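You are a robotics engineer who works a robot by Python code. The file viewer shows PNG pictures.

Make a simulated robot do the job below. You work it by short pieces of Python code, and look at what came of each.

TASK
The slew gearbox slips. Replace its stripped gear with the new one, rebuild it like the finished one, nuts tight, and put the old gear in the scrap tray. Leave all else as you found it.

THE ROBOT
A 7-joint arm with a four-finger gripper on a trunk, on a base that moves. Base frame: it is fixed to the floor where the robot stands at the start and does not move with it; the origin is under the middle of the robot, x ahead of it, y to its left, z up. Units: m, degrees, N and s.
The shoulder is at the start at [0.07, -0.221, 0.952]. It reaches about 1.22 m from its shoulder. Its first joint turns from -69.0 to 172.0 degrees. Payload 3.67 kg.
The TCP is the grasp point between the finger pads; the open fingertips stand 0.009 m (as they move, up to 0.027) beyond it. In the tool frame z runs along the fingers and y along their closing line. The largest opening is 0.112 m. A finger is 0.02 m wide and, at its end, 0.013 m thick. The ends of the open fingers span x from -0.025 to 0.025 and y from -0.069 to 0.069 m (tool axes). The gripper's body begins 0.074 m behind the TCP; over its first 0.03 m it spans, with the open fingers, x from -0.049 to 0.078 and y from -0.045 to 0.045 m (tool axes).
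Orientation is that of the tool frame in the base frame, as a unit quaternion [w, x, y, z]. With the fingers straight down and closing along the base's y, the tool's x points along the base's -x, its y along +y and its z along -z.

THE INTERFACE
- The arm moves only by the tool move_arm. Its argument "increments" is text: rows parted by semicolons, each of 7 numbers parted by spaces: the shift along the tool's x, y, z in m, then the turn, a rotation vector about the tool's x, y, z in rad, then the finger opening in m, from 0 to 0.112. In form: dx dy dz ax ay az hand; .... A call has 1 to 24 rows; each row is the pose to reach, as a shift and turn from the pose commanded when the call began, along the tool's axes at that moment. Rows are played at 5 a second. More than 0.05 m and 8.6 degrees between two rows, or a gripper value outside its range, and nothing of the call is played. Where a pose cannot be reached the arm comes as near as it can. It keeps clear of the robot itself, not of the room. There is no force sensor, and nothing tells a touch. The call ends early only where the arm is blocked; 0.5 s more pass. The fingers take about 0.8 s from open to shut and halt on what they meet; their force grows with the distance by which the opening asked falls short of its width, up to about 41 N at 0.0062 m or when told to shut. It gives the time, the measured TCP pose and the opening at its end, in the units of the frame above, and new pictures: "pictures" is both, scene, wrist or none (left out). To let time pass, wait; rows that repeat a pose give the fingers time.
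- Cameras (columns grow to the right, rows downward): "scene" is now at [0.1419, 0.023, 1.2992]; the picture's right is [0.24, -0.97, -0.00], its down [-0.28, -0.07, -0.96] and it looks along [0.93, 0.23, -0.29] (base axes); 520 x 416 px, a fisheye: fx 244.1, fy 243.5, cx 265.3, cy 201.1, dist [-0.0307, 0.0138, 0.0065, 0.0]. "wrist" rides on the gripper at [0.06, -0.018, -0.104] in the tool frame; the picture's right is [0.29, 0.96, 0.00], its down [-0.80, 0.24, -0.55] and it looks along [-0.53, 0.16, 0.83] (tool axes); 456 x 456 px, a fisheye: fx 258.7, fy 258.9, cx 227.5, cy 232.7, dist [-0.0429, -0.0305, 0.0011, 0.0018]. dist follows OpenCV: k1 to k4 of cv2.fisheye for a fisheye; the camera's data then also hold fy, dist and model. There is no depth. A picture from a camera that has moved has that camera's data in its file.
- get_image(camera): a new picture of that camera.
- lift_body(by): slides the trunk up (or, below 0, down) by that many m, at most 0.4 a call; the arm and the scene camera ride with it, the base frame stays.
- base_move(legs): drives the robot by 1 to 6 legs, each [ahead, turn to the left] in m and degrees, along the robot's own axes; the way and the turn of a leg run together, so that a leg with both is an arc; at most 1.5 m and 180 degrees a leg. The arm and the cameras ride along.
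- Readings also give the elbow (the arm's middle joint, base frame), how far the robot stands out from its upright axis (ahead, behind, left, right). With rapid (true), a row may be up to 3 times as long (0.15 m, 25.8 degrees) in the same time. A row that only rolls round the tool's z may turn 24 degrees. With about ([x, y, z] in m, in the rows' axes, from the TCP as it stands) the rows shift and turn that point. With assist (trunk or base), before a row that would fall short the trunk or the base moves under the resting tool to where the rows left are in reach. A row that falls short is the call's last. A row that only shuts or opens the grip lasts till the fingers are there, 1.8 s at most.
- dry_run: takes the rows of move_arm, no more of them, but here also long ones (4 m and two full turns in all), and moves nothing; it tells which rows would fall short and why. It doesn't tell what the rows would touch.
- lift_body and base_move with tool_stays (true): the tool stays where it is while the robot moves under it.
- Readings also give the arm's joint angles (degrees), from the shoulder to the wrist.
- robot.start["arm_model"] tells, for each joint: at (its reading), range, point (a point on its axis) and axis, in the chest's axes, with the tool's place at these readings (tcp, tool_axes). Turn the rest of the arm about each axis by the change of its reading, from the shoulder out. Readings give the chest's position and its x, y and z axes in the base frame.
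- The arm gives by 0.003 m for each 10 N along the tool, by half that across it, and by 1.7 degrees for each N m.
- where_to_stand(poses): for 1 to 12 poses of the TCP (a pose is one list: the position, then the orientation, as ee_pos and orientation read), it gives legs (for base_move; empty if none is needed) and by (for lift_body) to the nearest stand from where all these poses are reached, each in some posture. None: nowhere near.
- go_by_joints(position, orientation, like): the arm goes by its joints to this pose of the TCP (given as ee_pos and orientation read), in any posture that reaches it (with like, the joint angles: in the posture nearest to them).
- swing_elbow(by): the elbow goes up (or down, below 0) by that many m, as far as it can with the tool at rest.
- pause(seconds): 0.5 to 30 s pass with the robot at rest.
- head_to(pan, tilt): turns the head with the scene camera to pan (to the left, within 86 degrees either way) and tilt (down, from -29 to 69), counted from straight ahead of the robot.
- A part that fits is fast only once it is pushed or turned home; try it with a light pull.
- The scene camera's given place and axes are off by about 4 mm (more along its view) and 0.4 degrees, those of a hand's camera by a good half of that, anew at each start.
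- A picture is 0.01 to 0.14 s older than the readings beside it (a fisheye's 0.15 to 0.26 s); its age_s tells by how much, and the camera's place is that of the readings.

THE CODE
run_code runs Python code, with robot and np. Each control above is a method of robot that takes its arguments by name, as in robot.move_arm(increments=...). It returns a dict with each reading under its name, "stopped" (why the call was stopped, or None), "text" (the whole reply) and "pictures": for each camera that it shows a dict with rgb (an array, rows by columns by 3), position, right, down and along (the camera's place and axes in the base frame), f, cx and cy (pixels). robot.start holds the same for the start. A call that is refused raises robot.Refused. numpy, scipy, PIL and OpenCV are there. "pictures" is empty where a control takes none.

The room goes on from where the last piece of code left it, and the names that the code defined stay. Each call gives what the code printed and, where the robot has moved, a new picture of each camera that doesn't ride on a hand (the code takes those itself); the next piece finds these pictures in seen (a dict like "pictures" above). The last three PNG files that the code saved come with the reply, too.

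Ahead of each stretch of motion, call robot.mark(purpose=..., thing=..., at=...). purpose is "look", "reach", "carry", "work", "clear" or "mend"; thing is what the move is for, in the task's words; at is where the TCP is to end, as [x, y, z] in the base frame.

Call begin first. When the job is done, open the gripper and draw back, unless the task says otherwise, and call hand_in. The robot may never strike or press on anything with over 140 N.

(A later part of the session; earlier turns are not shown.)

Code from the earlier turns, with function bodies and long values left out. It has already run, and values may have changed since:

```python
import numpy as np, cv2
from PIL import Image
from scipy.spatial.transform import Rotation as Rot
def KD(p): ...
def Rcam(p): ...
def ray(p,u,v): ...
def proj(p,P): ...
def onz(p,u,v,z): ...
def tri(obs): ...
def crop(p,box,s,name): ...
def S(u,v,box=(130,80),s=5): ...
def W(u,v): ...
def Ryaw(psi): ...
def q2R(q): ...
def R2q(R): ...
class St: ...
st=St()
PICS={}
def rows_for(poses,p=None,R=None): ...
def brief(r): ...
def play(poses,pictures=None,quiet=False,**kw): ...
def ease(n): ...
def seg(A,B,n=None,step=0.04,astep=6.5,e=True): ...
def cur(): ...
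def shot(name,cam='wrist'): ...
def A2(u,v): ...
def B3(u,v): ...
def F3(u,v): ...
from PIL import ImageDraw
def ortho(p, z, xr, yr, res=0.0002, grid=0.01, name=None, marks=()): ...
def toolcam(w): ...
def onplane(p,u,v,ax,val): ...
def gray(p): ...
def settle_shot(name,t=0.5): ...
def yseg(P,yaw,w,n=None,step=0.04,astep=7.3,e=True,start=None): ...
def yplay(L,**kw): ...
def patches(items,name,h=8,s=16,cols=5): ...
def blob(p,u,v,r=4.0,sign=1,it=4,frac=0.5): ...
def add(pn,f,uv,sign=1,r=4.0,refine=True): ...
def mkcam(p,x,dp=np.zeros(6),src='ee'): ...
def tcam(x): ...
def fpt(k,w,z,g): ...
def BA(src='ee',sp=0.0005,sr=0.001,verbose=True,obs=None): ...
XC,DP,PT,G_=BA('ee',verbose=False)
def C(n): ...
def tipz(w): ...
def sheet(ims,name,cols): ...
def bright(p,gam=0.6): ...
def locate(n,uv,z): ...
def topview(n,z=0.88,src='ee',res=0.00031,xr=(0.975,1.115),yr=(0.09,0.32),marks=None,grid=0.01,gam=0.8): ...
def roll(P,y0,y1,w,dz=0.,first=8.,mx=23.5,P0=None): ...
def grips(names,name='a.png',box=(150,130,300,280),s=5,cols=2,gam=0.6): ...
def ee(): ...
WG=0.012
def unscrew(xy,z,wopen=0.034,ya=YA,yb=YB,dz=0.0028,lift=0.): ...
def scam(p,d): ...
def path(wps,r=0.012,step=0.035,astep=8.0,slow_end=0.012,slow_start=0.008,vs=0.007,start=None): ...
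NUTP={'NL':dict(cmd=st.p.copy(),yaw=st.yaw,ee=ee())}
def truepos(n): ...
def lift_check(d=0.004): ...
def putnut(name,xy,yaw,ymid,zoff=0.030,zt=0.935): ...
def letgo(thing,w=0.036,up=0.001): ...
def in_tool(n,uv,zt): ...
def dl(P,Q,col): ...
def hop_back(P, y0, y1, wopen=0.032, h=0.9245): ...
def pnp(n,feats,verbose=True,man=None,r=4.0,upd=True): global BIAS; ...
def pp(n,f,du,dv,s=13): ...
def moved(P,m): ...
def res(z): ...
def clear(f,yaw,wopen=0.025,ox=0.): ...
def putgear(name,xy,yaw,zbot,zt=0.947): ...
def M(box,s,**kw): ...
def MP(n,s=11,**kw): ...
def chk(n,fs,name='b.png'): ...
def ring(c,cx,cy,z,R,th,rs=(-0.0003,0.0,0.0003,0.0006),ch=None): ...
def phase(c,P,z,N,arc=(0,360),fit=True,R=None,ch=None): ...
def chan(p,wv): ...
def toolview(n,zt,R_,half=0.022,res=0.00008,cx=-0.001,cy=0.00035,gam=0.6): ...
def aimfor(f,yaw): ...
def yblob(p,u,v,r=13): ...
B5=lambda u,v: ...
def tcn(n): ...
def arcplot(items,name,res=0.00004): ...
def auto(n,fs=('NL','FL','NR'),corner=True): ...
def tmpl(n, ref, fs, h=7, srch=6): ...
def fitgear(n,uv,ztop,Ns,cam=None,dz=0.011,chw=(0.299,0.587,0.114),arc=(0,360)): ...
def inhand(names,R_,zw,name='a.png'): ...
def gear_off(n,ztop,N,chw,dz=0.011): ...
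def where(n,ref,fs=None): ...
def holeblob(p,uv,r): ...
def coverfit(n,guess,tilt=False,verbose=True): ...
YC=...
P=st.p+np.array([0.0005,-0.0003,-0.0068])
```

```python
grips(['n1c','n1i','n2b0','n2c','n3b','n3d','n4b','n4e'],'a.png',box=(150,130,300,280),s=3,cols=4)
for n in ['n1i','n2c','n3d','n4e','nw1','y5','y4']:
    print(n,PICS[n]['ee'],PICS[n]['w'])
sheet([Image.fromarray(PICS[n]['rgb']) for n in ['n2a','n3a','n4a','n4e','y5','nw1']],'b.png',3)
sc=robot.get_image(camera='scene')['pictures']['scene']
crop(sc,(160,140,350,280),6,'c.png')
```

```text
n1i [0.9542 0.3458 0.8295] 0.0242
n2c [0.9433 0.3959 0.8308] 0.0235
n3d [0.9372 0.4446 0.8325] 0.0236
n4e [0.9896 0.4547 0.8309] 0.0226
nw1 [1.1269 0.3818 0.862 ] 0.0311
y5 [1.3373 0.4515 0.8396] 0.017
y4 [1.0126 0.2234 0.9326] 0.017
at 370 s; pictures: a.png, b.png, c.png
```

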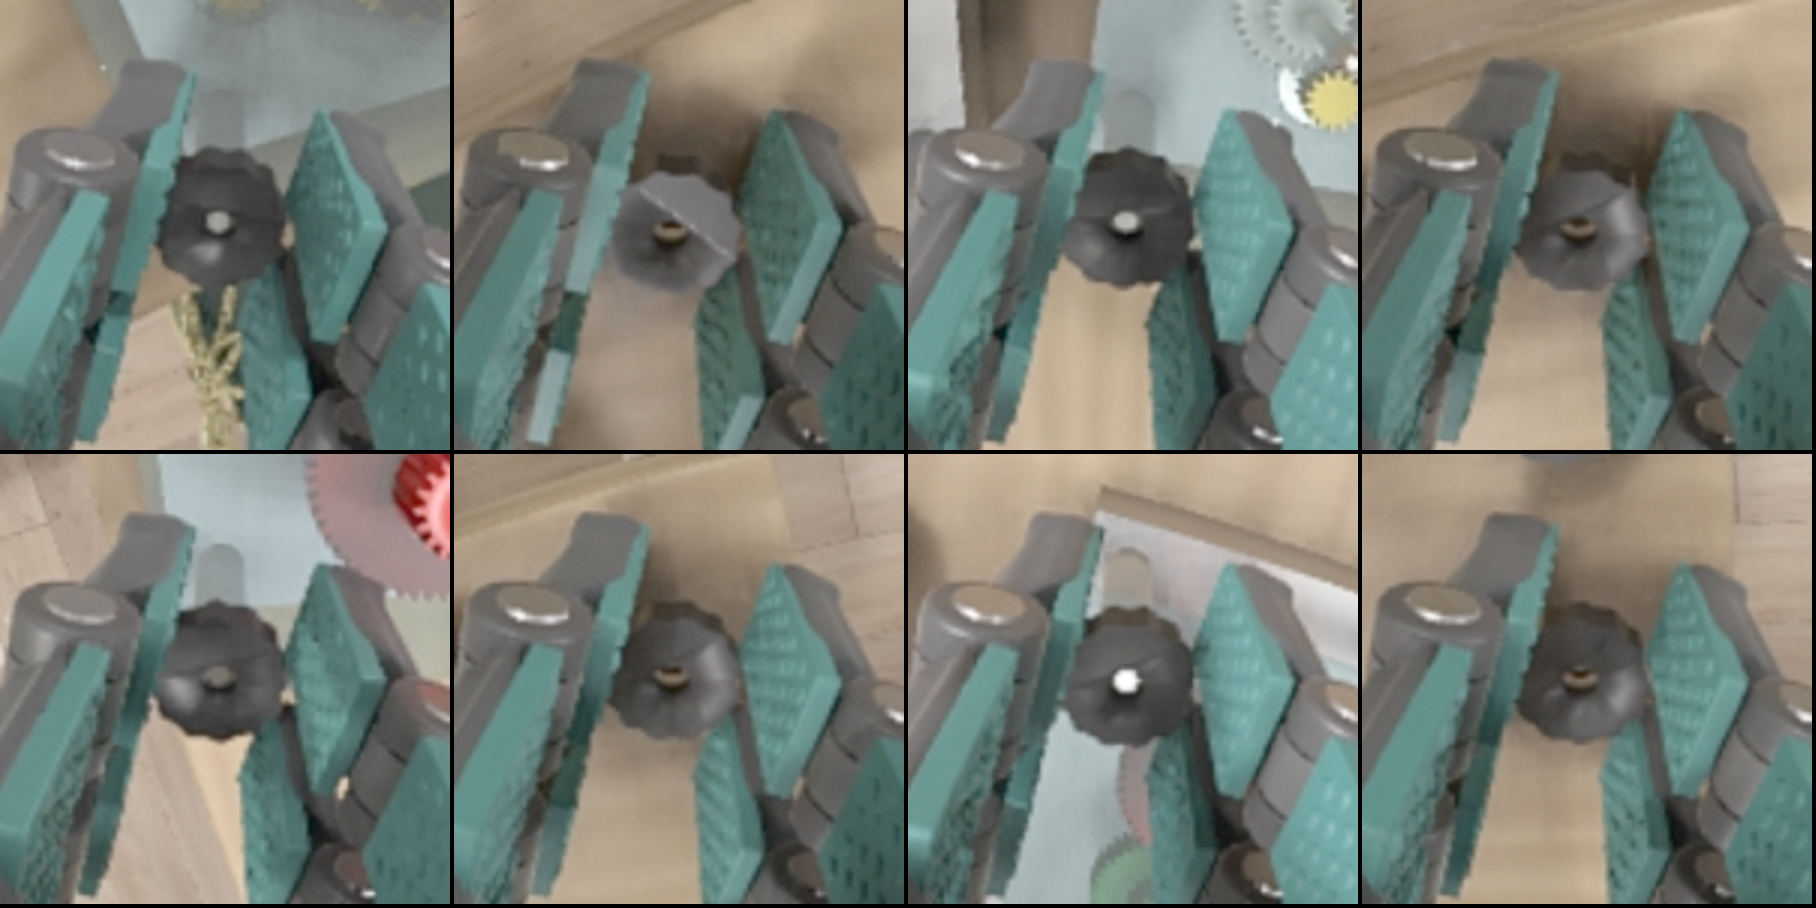

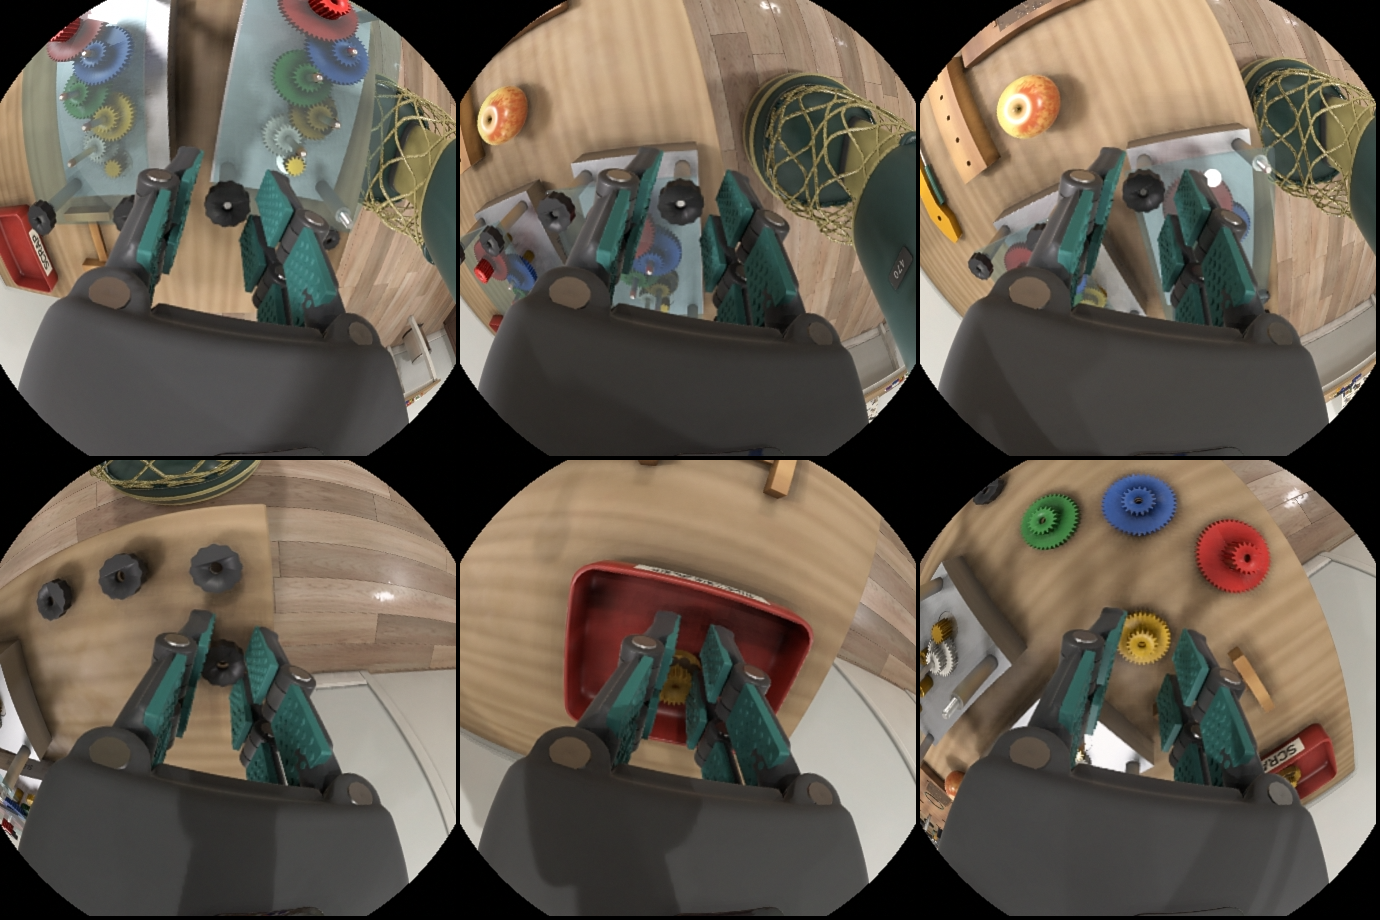

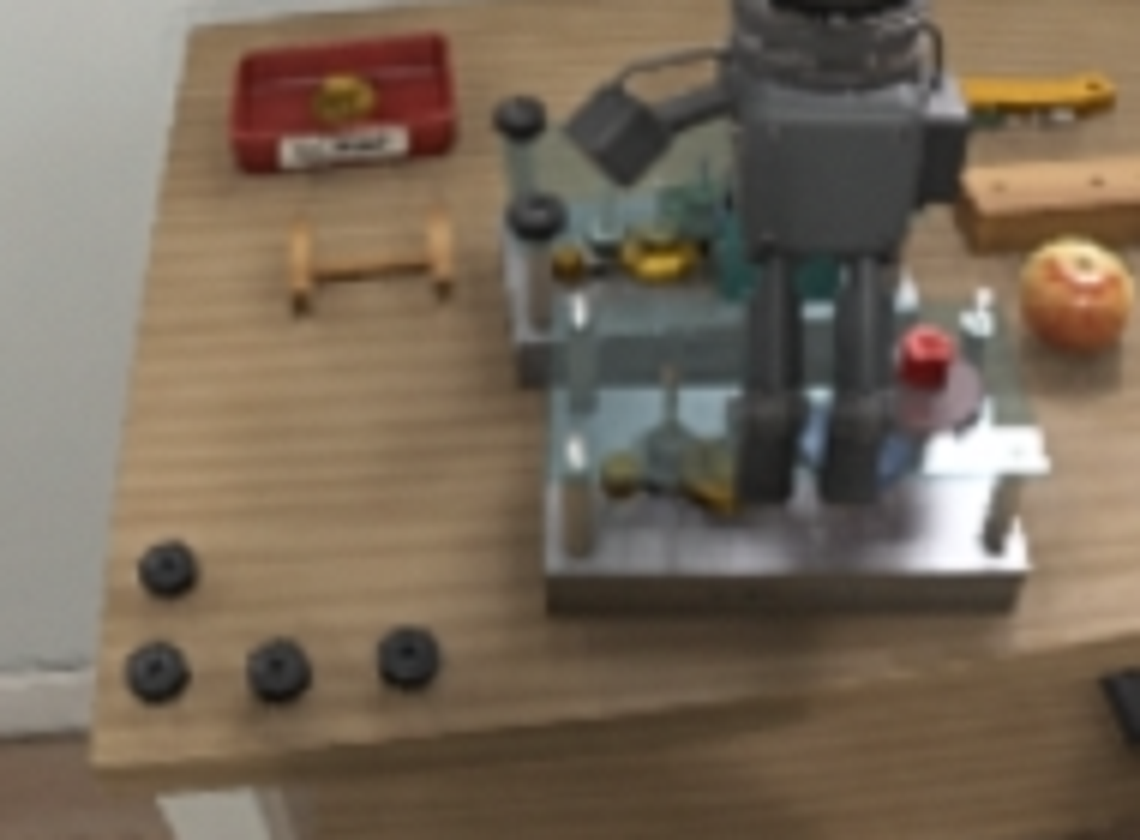

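```python
NZ=0.8295
n0=NUTP['NL']['ee']
A=np.array([n0[0],n0[1],0.856])
robot.mark(purpose='clear',thing='cover',at=list(st.p+[0,0,0.05]))
P=st.p+[0,0,0.0015]
yplay([(P,YC,0.104),(P,YC,0.112)],quiet=True)
print(st.last['width'])
robot.mark(purpose='reach',thing='nut',at=[n0[0],n0[1],NZ])
L=path([(P+[0,0,0.045],YC,0.112),(np.array([0.975,0.32,0.945]),35,0.045),(np.array([n0[0],n0[1],0.905]),60,0.038),(A,60,0.038)],r=[0.02,0.03,0.02],astep=16,step=0.04)
print(len(L)); 
for p,y,w in L: print(np.round(p,3),round(y,1),round(w,3))
r=robot.dry_run(increments=rows_for([(p,Ryaw(y),w) for p,y,w in L[:24]])); print(r['text'])
```

```text
0.1118
16
[1.042 0.203 0.899] -86.7 0.112
[1.042 0.203 0.909] -86.7 0.112
[1.041 0.206 0.931] -83.3 0.11
[1.032 0.221 0.938] -67.5 0.101
[1.023 0.237 0.939] -51.8 0.093
[1.014 0.252 0.94 ] -36.1 0.084
[1.006 0.267 0.941] -20.3 0.075
[0.997 0.282 0.942] -4.6 0.067
[0.988 0.297 0.943] 11.1 0.058
[0.979 0.312 0.941] 26.9 0.05
[0.968 0.328 0.931] 42.6 0.043
[0.956 0.343 0.905] 57.3 0.039
[0.954 0.346 0.882] 60.0 0.038
[0.954 0.346 0.87 ] 60.0 0.038
[0.954 0.346 0.863] 60.0 0.038
[0.954 0.346 0.856] 60.0 0.038
every row is in reach
at 371 s; pictures: scene
```

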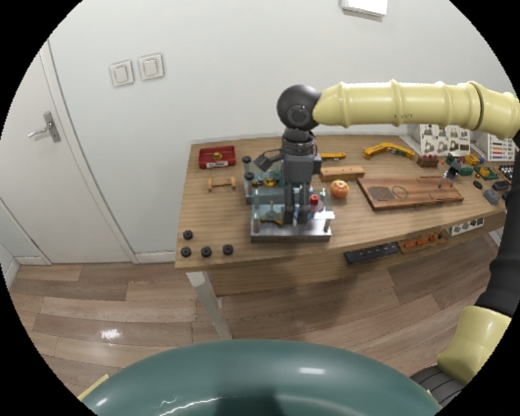

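```python
yplay(L,quiet=True,rapid=True)
p=settle_shot('t1')
Image.fromarray(bright(p,0.8)['rgb']).resize((912,912),Image.BICUBIC).save('a.png')
print(st.last['joint angles'],st.last['elbow'])
```

```text
t1 ee [0.9538, 0.3442, 0.8566] err [-0.4 -1.6  0.6] roterr [-0.02  0.26  0.26] w 0.038 cam in tool [ 0.0621 -0.0183 -0.104 ]
[107.2, 20.7, 90.9, 126.2, 107.3, 86.2, -134.7] [1.0515, -0.1252, 1.0995]
at 375 s; pictures: scene, a.png
```

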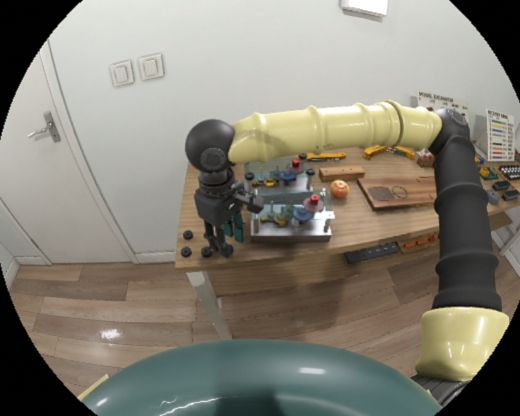

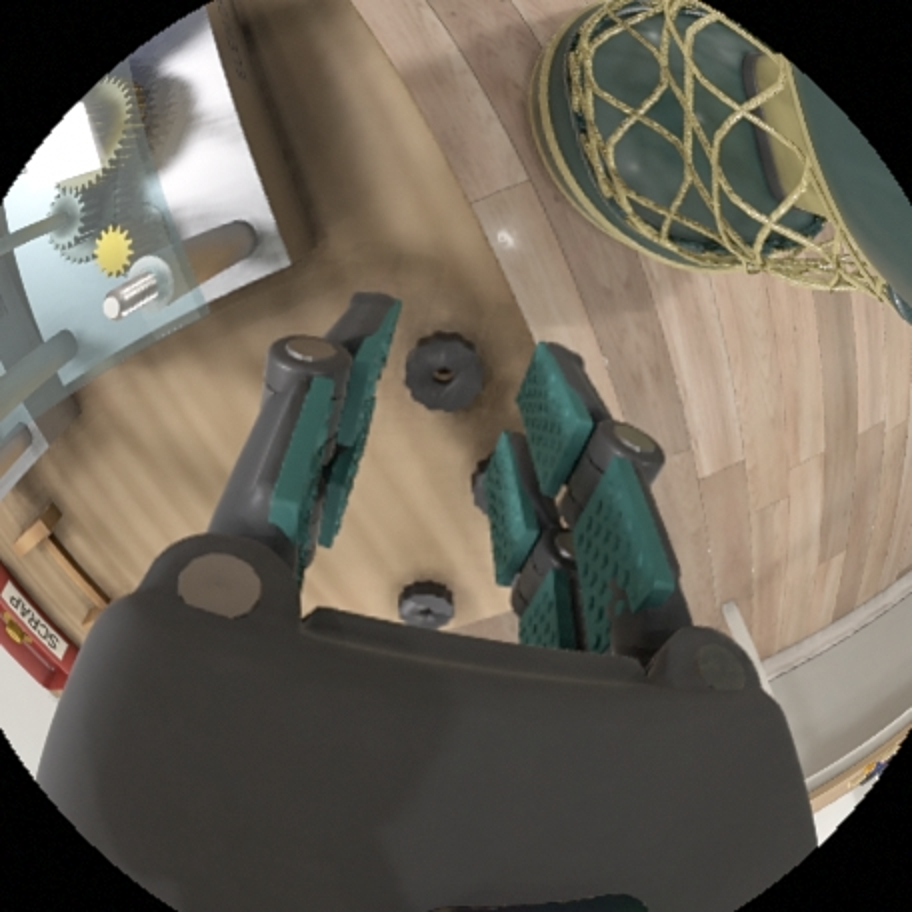

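```python
sheet([toolview('t1',0.0466,0.013),toolview('n1i',0.0195,0.013),toolview('n2c',0.020,0.013),toolview('n2b0',0.020,0.013)],'a.png',2)
print(in_tool('n2b0',(222.4,203.2),0.022)*1000)
```

```text
[-0.2698 -0.0742 22.    ]
at 375 s; pictures: a.png
```

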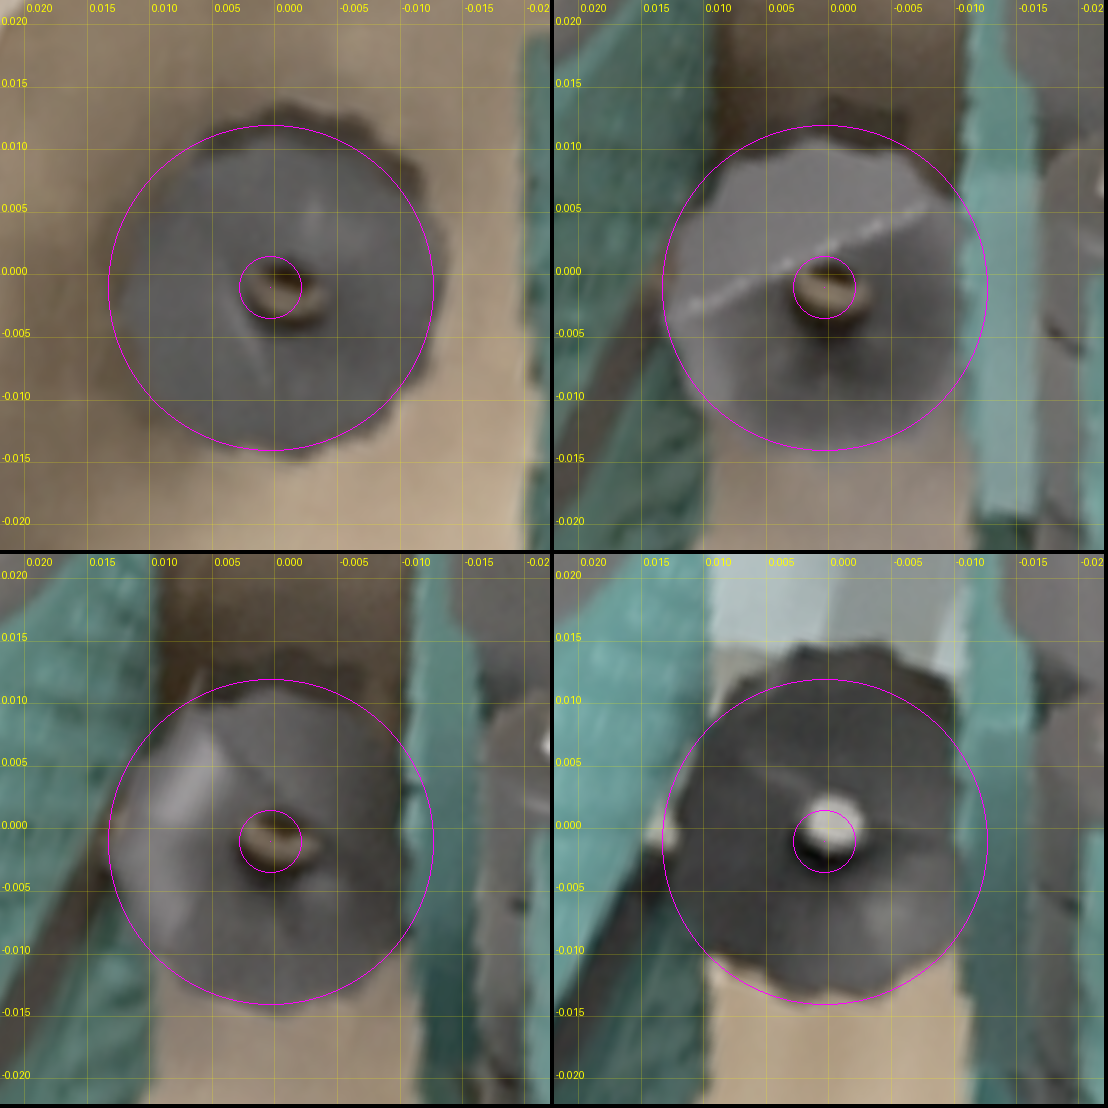

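```python
def picknut(off=(0,0),z=NZ):
    P=st.p+Ryaw(st.yaw)@np.r_[off,0]; P[2]=z
    L=[(st.p+(P-st.p)*np.array([1,1,0.45]),st.yaw,st.w-0.002),(st.p+(P-st.p)*np.array([1,1,0.85]),st.yaw,st.w-0.003),(P,st.yaw,st.w-0.004),(P,st.yaw,WG)]
    yplay(L,quiet=True); print('grip',ee(),st.last['width'])
    return st.last['width']
w=picknut((0,-0.0006),0.829)
assert 0.02<w<0.027
S_=PT['NL']; A=np.array([S_[0],S_[1],0.9255])
robot.mark(purpose='carry',thing='nut',at=[S_[0],S_[1],0.916])
L=path([(np.r_[st.p[:2],0.94],66,WG),(np.r_[A[:2],0.942],78,WG),(A,78,WG)],r=[0.03,0.015],step=0.04,slow_end=0.006)
for p,y,w in L: print(np.round(p,3),round(y,1),round(w,3))
yplay(L,quiet=True)
p=settle_shot('t2')
Image.fromarray(bright(p,0.8)['rgb']).resize((912,912),Image.BICUBIC).save('a.png')
print(st.last['joint angles'],st.last['elbow'])
chk('t2',['FL','W','Y','G','B','R','M','NR','FR','NL2','cNL'])
```

```text
grip [0.9556 0.3438 0.8294] 0.0236
[0.955 0.346 0.836] 60.4 0.012
[0.955 0.346 0.845] 60.9 0.012
[0.955 0.346 0.867] 62.1 0.012
[0.955 0.346 0.905] 64.1 0.012
[0.964 0.333 0.938] 68.3 0.012
[0.984 0.303 0.941] 74.0 0.012
[0.996 0.286 0.94 ] 77.2 0.012
[0.999 0.282 0.932] 78.0 0.012
[0.999 0.282 0.926] 78.0 0.012
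t2 ee [0.9985, 0.2823, 0.9269] err [-0.   0.   1.4] roterr [0.02 0.16 0.07] w 0.0236 cam in tool [ 0.0624 -0.0165 -0.1045]
[107.9, 28.8, 96.9, 123.5, 111.9, 94.0, -161.2] [1.0246, -0.1951, 1.1053]
at 379 s; pictures: scene, a.png, b.png
```

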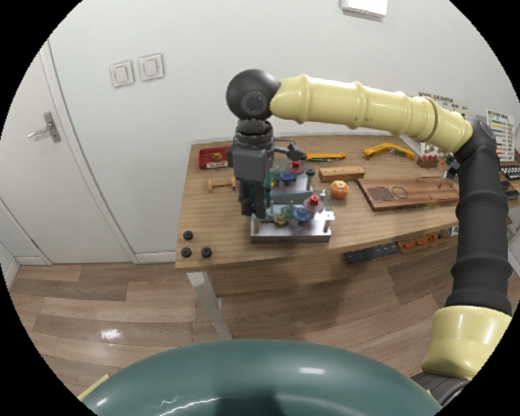

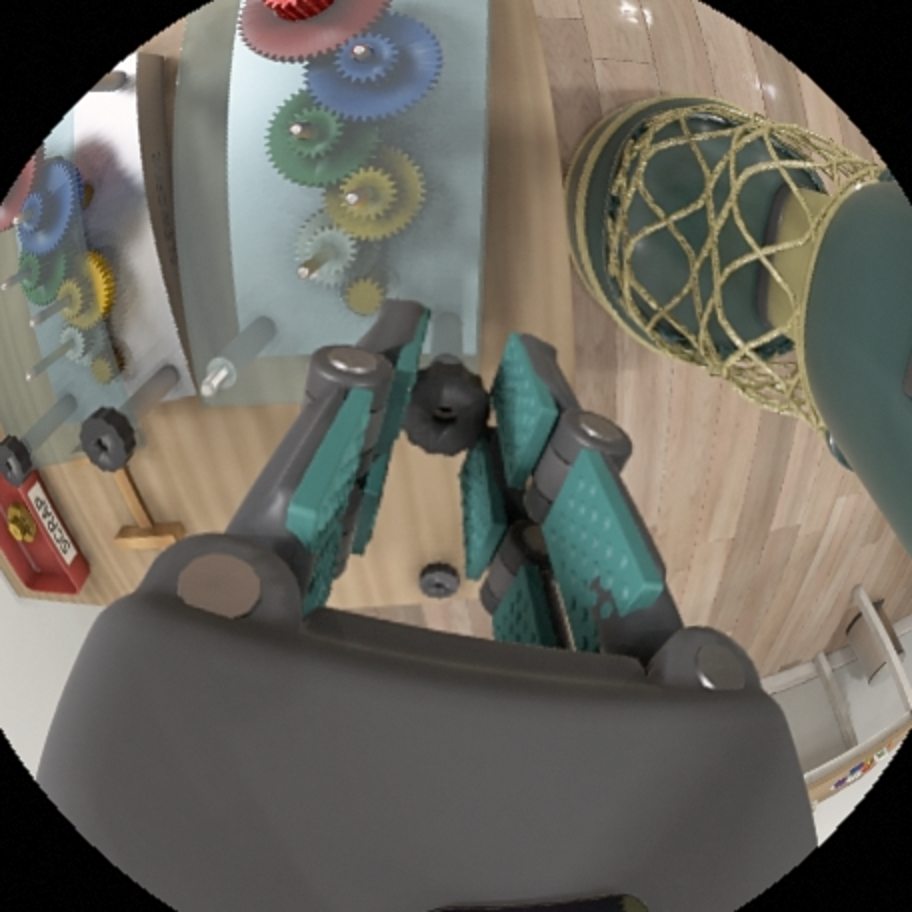

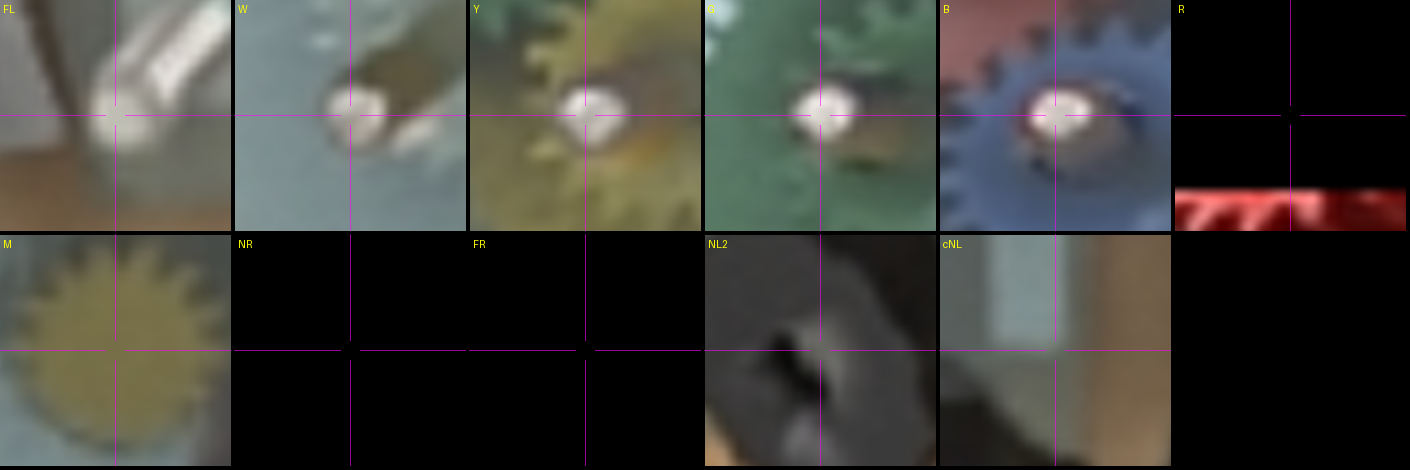

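```python
pnp('t2',['Y','G','B'],man=MP('t2',FL=(5,3),W=(5,-1),M=(2,2)))
def nutaim(n,stud,nx=(-0.0003,-0.0001)):
    d=PT[stud][:2]-(truepos(n)+Ryaw(PICS[n]['yaw'])@np.r_[nx,0])[:2]
    print('   to go mm',np.round(d*1000,1),'above aim mm %.1f'%((truepos(n)[2]-PICS[n]['cmd'][0][2])*1000)); return d
PICS['t2']['yaw']=st.yaw
nutaim('t2','NL')
sheet([toolview('t2',0.020,0.013),toolview('n2c',0.020,0.013),toolview('n1c',0.020,0.013),toolview('n2b0',0.020,0.013)],'a.png',2)
```

```text
t2 true [0.9984 0.2809 0.9269] true-cmd [-0.1 -1.3  1.4] bias [-0.1 -1.4  0. ] [-0.01  0.   -0.01] res {'Y': [-0.0, 0.1], 'G': [-0.0, 0.1], 'B': [0.1, -0.1], 'FL': [-0.2, -0.1], 'W': [-0.0, 0.1], 'M': [0.2, -0.1]}
   to go mm [-0.1  1.1] above aim mm 1.4
at 379 s; pictures: a.png
```

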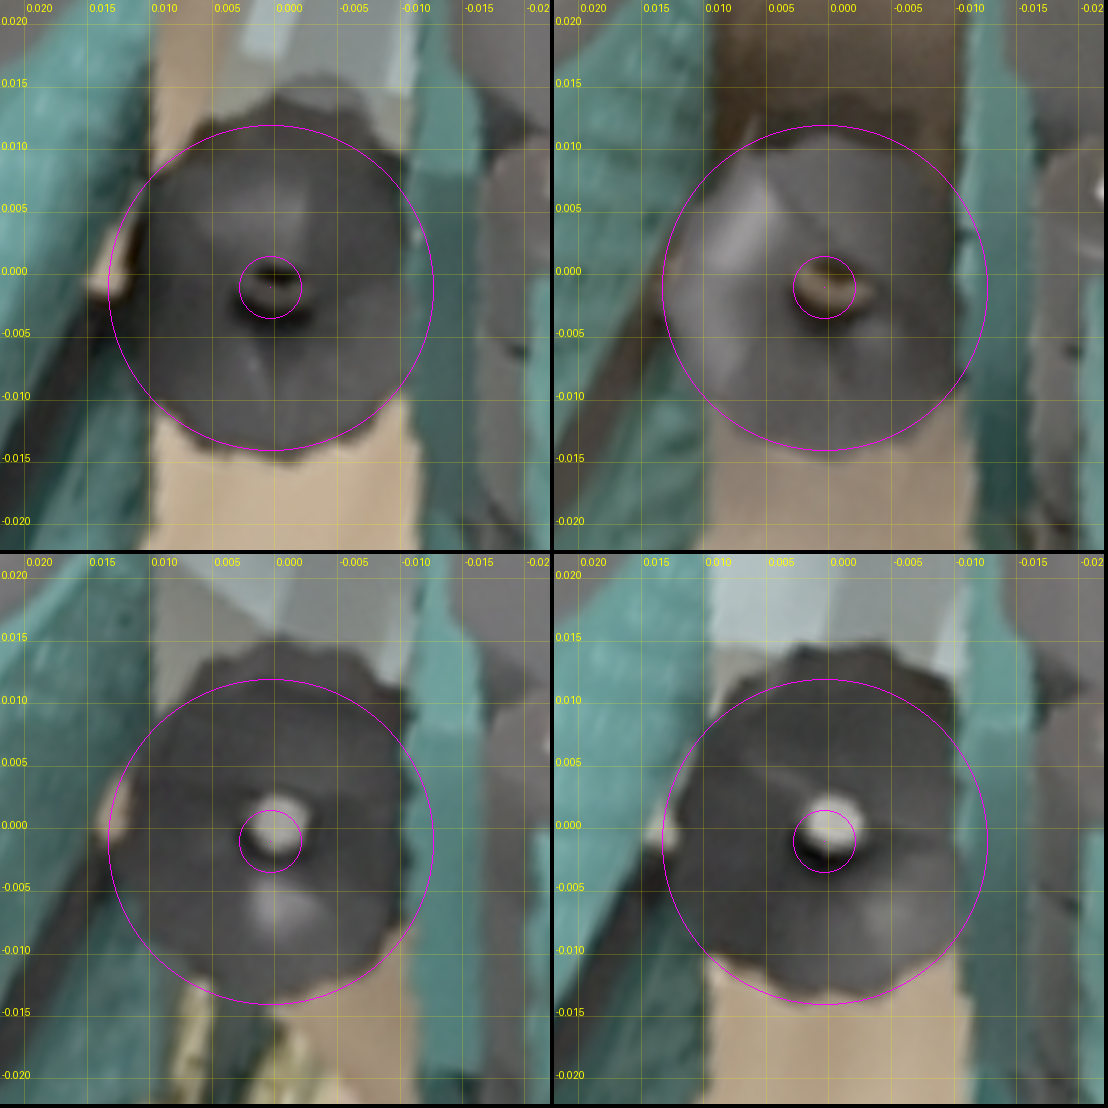

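```python
def nshot(n,fs=None,ref=None,man=None):
    p=settle_shot(n); p['yaw']=st.yaw
    if ref is not None: pnp(n,[],man=tmpl(n,ref,fs))
    return p
P=st.p+np.array([-0.0001,0.0012,0]); P[2]=0.915
yplay([(np.r_[P[:2],0.922],st.yaw,WG),(np.r_[P[:2],0.918],st.yaw,WG),(P,st.yaw,WG)],quiet=True)
F1=['Y','G','B','FL','W','M']
nshot('t3',F1,'t2'); nutaim('t3','NL')
sheet([toolview('t2',0.020,0.013),toolview('t3',0.020,0.013)],'a.png',2)
```

```text
t3 ee [0.9978, 0.2831, 0.9154] err [-0.6 -0.4  0.4] roterr [-0.06  0.25  0.07] w 0.0236 cam in tool [ 0.0639 -0.0171 -0.1053]
t3 true [0.9983 0.2812 0.9148] true-cmd [-0.1 -2.3 -0.2] bias [ 0.5 -1.9 -0.6] [-0.   -0.01 -0.02] res {'Y': [-0.1, 0.1], 'G': [-0.0, 0.0], 'B': [0.4, 0.0], 'FL': [-0.8, 0.0], 'W': [0.1, -0.0], 'M': [-0.2, -0.3]}
   to go mm [0.1 0.8] above aim mm -0.2
at 381 s; pictures: scene, a.png
```

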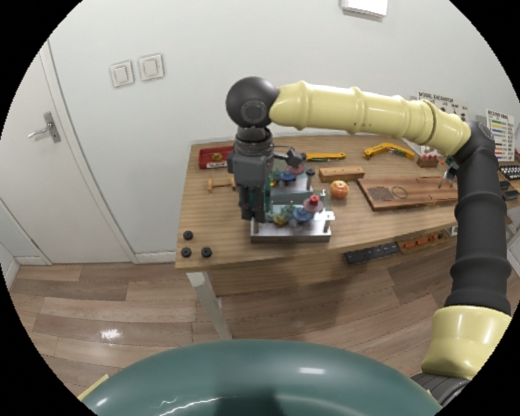

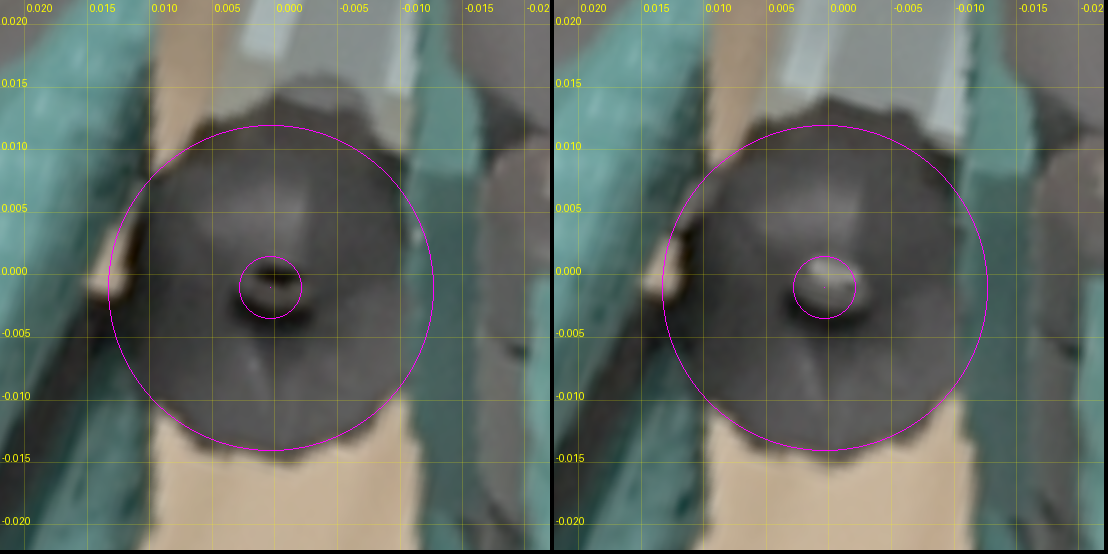

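```python
robot.mark(purpose='work',thing='nut',at=[S_[0],S_[1],0.912])
def yerr(): return np.degrees(Rot.from_matrix(q2R(st.last['orientation'])@st.R.T).as_rotvec()[2])
def rep(tag=''): print(tag,'ee',ee(),'err',np.round((ee()-st.p)*1000,1),'yaw %.1f err %.2f'%(st.yaw,yerr()),'w',st.last['width'],'q7',st.last['joint angles'][6],'elb',np.round(st.last['elbow'],3))
P=st.p+[0,0.0002,-0.0015]
yplay([(P,st.yaw,WG)]+roll(P,78,-274,WG,dz=-0.001),quiet=True); rep()
p=nshot('t4'); chk('t4',F1)
sheet([toolview('t3',0.020,0.013),toolview('t4',0.020,0.013)],'a.png',2)
```

```text
ee [0.9968 0.282  0.9131] err [-1.6 -1.7  0.6] yaw -274.0 err -0.46 w 0.0236 q7 156.6 elb [ 0.797 -0.052  1.417]
t4 ee [0.9968, 0.282, 0.9131] err [-1.6 -1.7  0.6] roterr [ 0.24 -0.09 -0.78] w 0.0236 cam in tool [ 0.0609 -0.0192 -0.1061]
at 385 s; pictures: scene, b.png, a.png
```

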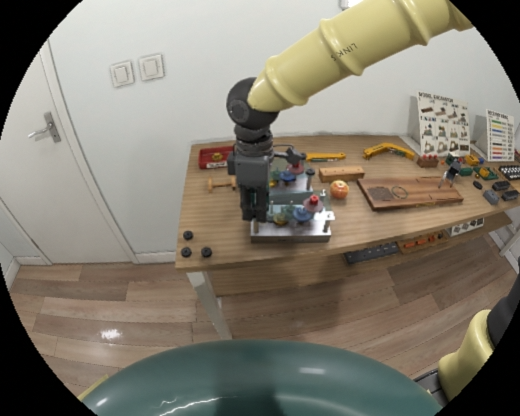

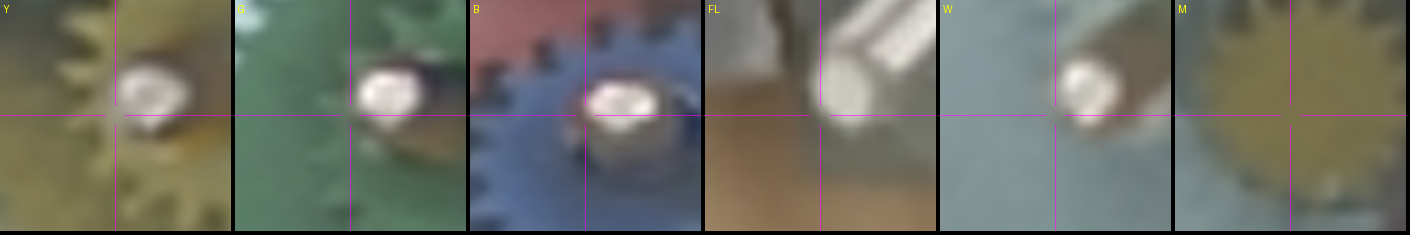

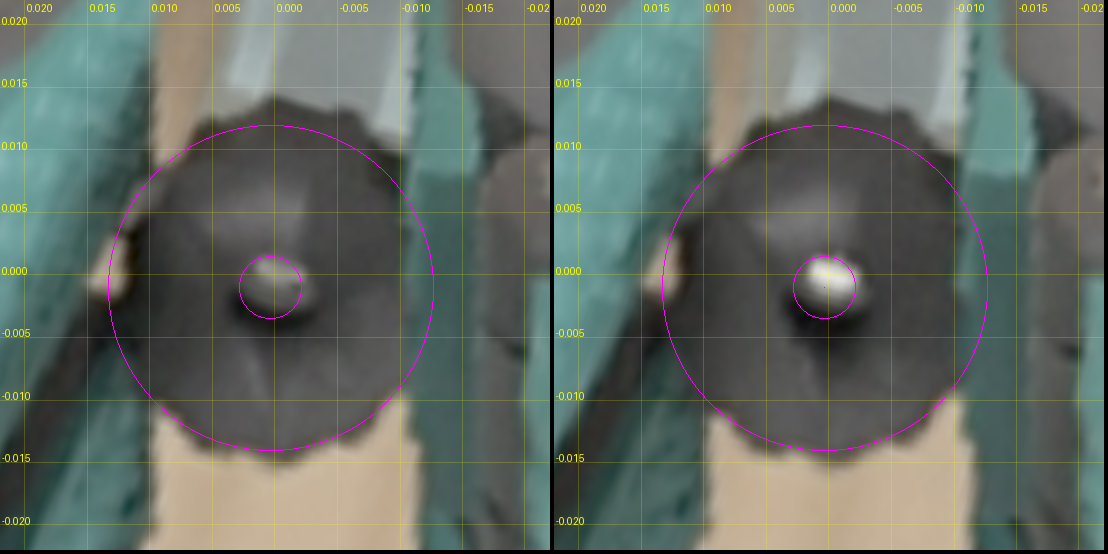

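```python
pnp('t4',['Y','G','B'],man=MP('t4',FL=(25,-22),W=(33,-24),M=(22,-16),Y=(36,-20),G=(38,-18),B=(36,-10)))
PICS['t4']['yaw']=st.yaw; nutaim('t4','NL')
SC0=sc
def sshift(a,b,box):
    ga=gray(a); gb=gray(b)
    T=ga[box[1]:box[3],box[0]:box[2]].astype(np.float32)
    Wm=np.array([[1,0,box[0]],[0,1,box[1]]],np.float32)
    cc,Wm=cv2.findTransformECC(T,gb.astype(np.float32),Wm,cv2.MOTION_TRANSLATION,(3,100,1e-5),None,1)
    return np.round(Wm[:,2]-np.array(box[:2]),2),round(cc,2)
def boxmove(ref=None):
    s=robot.get_image(camera='scene')['pictures']['scene']; ref=ref or SC0
    out={}
    for k,b in dict(boxL=(246,232,262,247),boxR=(320,228,337,245),tray=(195,143,240,172),board=(355,175,420,210)).items():
        try: out[k]=sshift(ref,s,b)
        except Exception as e: out[k]='x'
    print(out); return s
s=boxmove()
crop(s,(160,140,350,280),6,'c.png')
```

```text
t4 true [0.9986 0.2812 0.9134] true-cmd [ 0.2 -2.4  0.9] bias [ 1.8 -0.8  0.3] [-0.01  0.01  0.02] res {'Y': [-0.1, 0.0], 'G': [-0.1, -0.0], 'B': [0.0, -0.1], 'FL': [0.0, -0.0], 'W': [0.0, 0.2], 'M': [0.3, -0.1]}
   to go mm [-0.2  0.7] above aim mm 0.9
{'boxL': (array([-0.51,  0.43]), 0.96), 'boxR': (array([-0.31,  0.15]), 0.99), 'tray': (array([-0.06,  0.23]), 0.76), 'board': (array([-0.25,  0.11]), 0.96)}
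at 385 s; pictures: c.png
```

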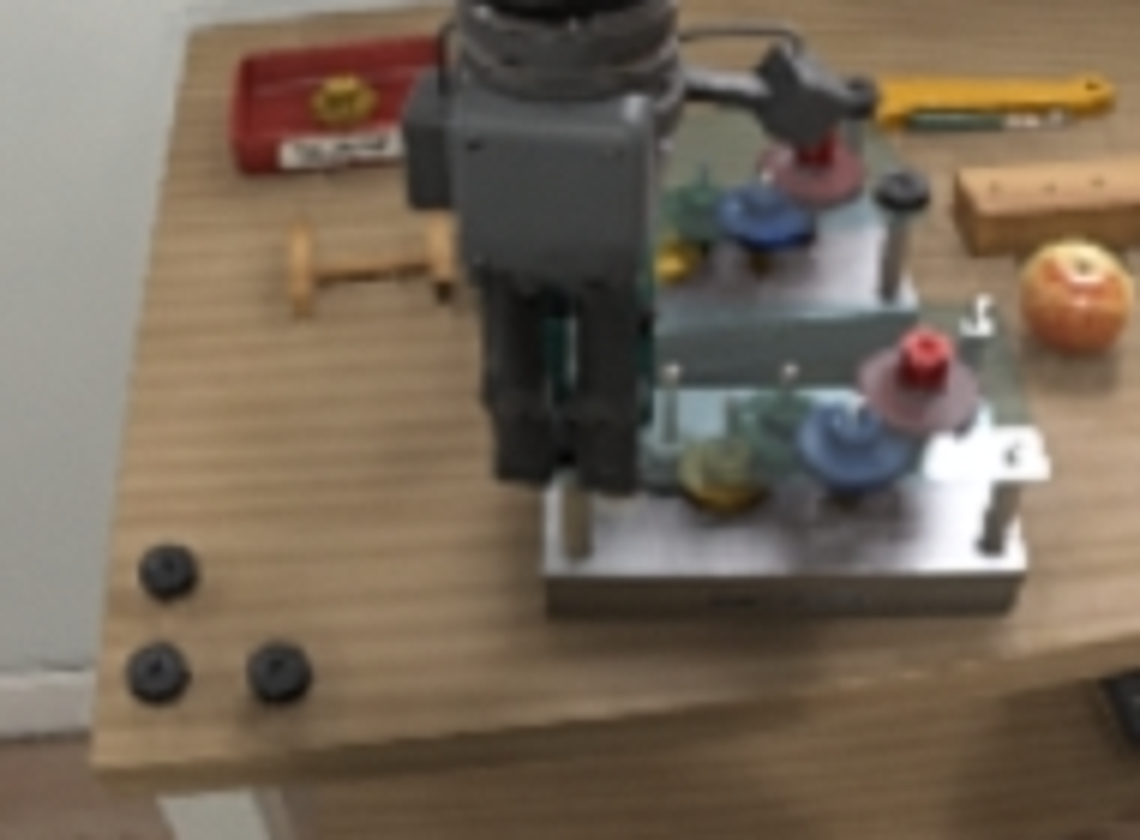

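```python
names=['n1b','n1c','n1d','n1e','n1f','n1g0','n1g1','n1h0','n2b0','n2b3','n3b','n3c','n4b','n4c','n4d','t3','t4']
ims=[]
for n in names:
    p=PICS[n]; R_=p['cmd'][1]; yw=np.degrees(np.arctan2(-R_[1,0],-R_[0,0]))
    im=toolview(n,0.020,0.013,half=0.017,res=0.0001); ImageDraw.Draw(im).text((60,320),'%s ee %.4f cmd %.4f yaw %.0f w %.4f'%(n,p['ee'][2],p['cmd'][0][2],yw,p['w']),fill=(0,255,0)); ims.append(im)
sheet(ims,'a.png',5)
```

```text
at 385 s; pictures: a.png
```

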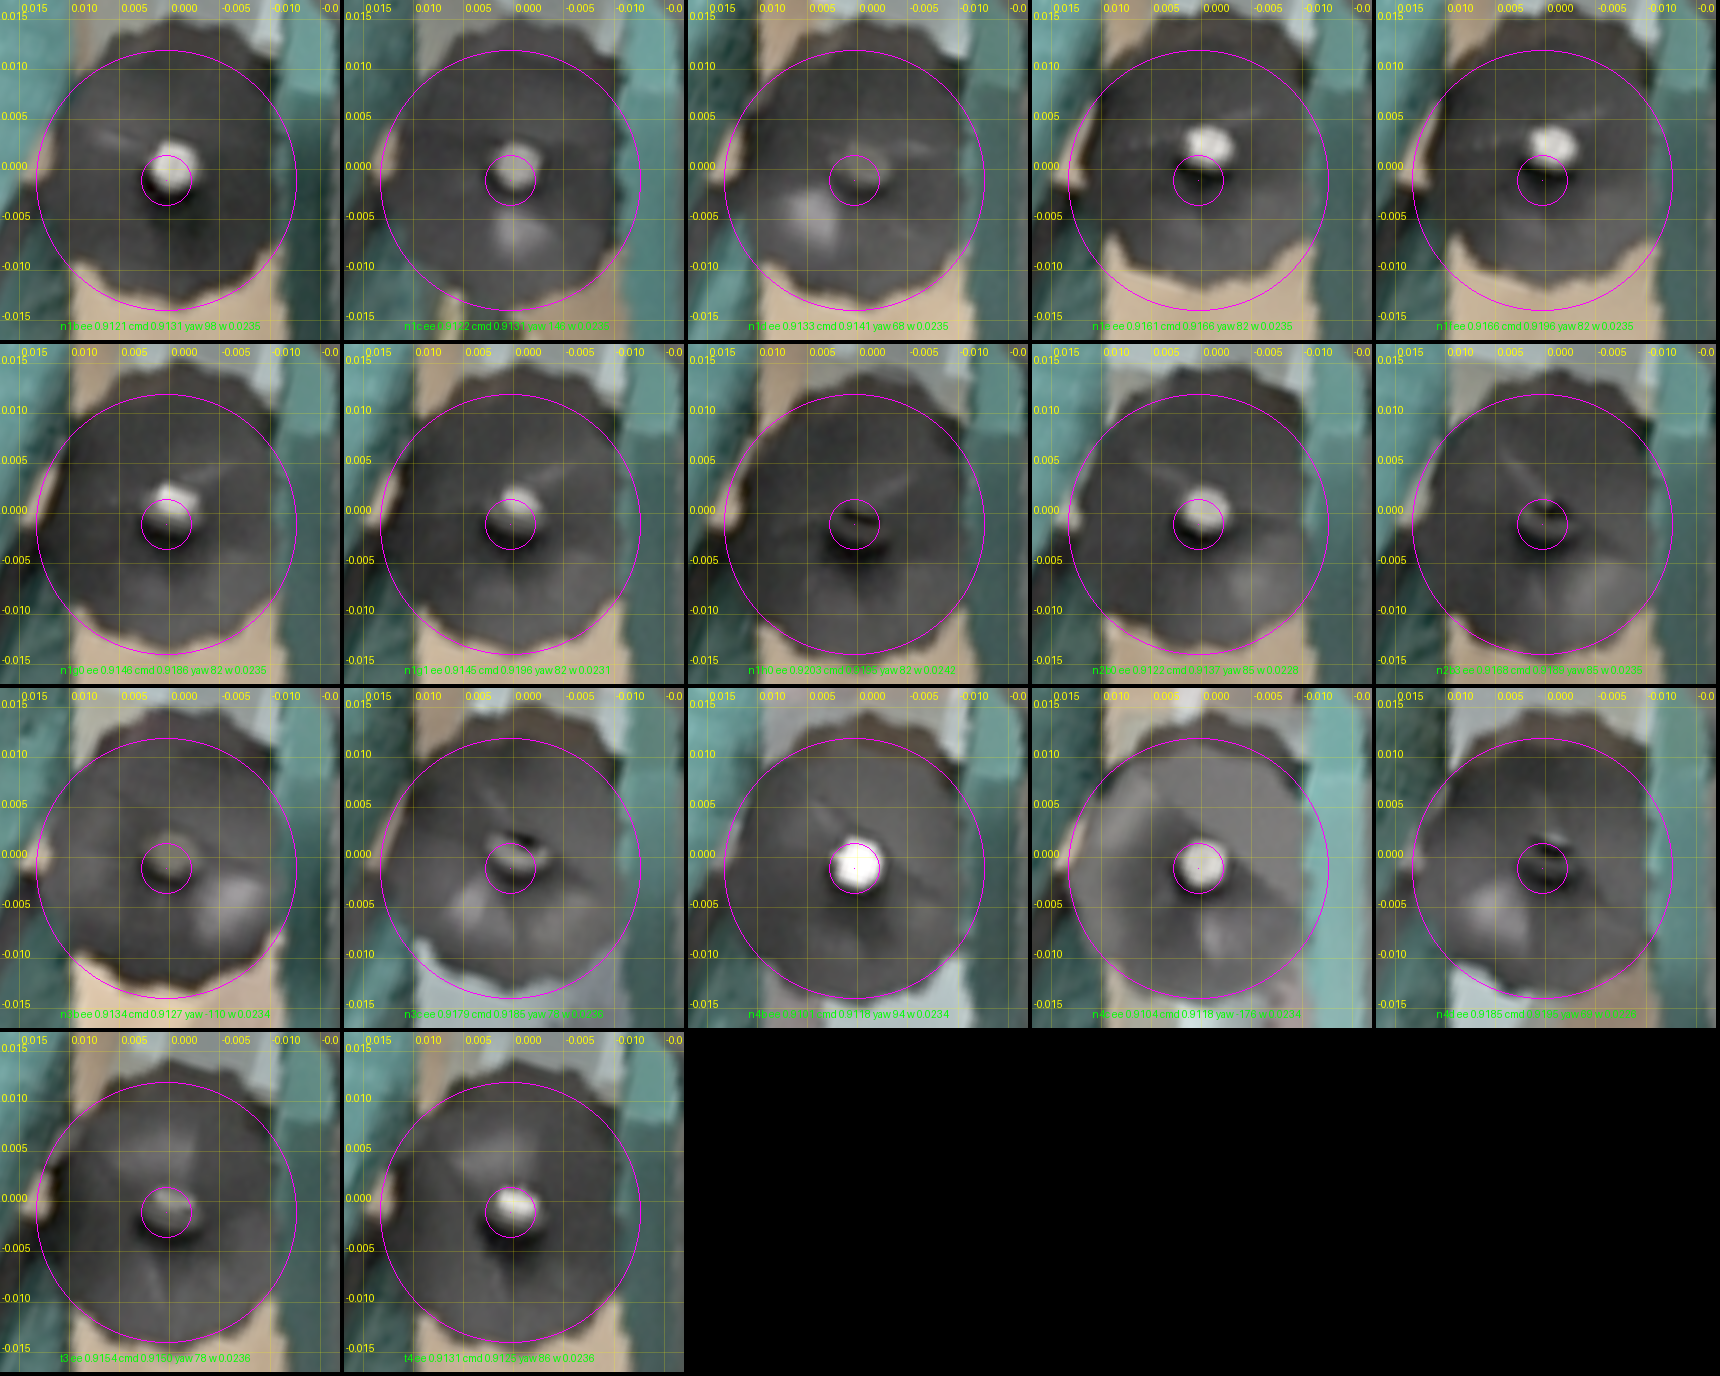

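```python
def screw(xy,z,y0,y1,wopen=0.033,dz=-0.001,wg=None):
    wg=wg or WG; P=np.r_[xy,z]
    yplay([(st.p,st.yaw,wopen)]+roll(P,st.yaw,y0,wopen)+[(P,y0,wg)],quiet=True); rep('grip')
    yplay(roll(P,y0,y1,wg,dz=dz),quiet=True); rep('end ')
XY=st.p[:2].copy()
screw(XY,0.9130,80,-274)
nshot('t5',F1,'t4'); nutaim('t5','NL'); boxmove()
def nutviews(names,name='a.png',cols=4):
    ims=[]
    for n in names:
        p=PICS[n]; im=toolview(n,0.020,0.013,half=0.017,res=0.00008); ImageDraw.Draw(im).text((60,400),'%s ee %.4f'%(n,p['ee'][2]),fill=(0,255,0)); ims.append(im)
    sheet(ims,name,cols)
nutviews(['t4','t5','n1e','n1b'])
```

```text
grip ee [0.9971 0.2823 0.9118] err [-1.3 -1.4 -1.2] yaw 80.0 err 0.02 w 0.0233 q7 -161.8 elb [ 1.032 -0.192  1.073]
end  ee [0.9987 0.2827 0.9115] err [ 0.3 -1.  -0.5] yaw -274.0 err -0.30 w 0.0233 q7 157.1 elb [ 0.801 -0.06   1.412]
t5 ee [0.9987, 0.2828, 0.9115] err [ 0.3 -0.9 -0.5] roterr [ 0.25  0.07 -0.13] w 0.0233 cam in tool [ 0.0618 -0.0171 -0.1036]
t5 true [0.9984 0.2819 0.9108] true-cmd [ 0.  -1.7 -1.2] bias [-0.3 -0.9 -0.7] [ 0.01  0.01 -0.04] res {'Y': [-0.1, -0.0], 'G': [0.1, 0.1], 'B': [0.1, 0.1], 'FL': [-0.3, -0.3], 'W': [0.0, 0.1], 'M': [0.1, 0.0]}
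   to go mm [-0.   0.1] above aim mm -1.2
{'boxL': (array([-0.55,  0.37]), 0.96), 'boxR': (array([-0.12,  0.12]), 1.0), 'tray': (array([-0.07,  0.04]), 0.78), 'board': (array([-0.06,  0.02]), 0.96)}
at 395 s; pictures: scene, a.png
```

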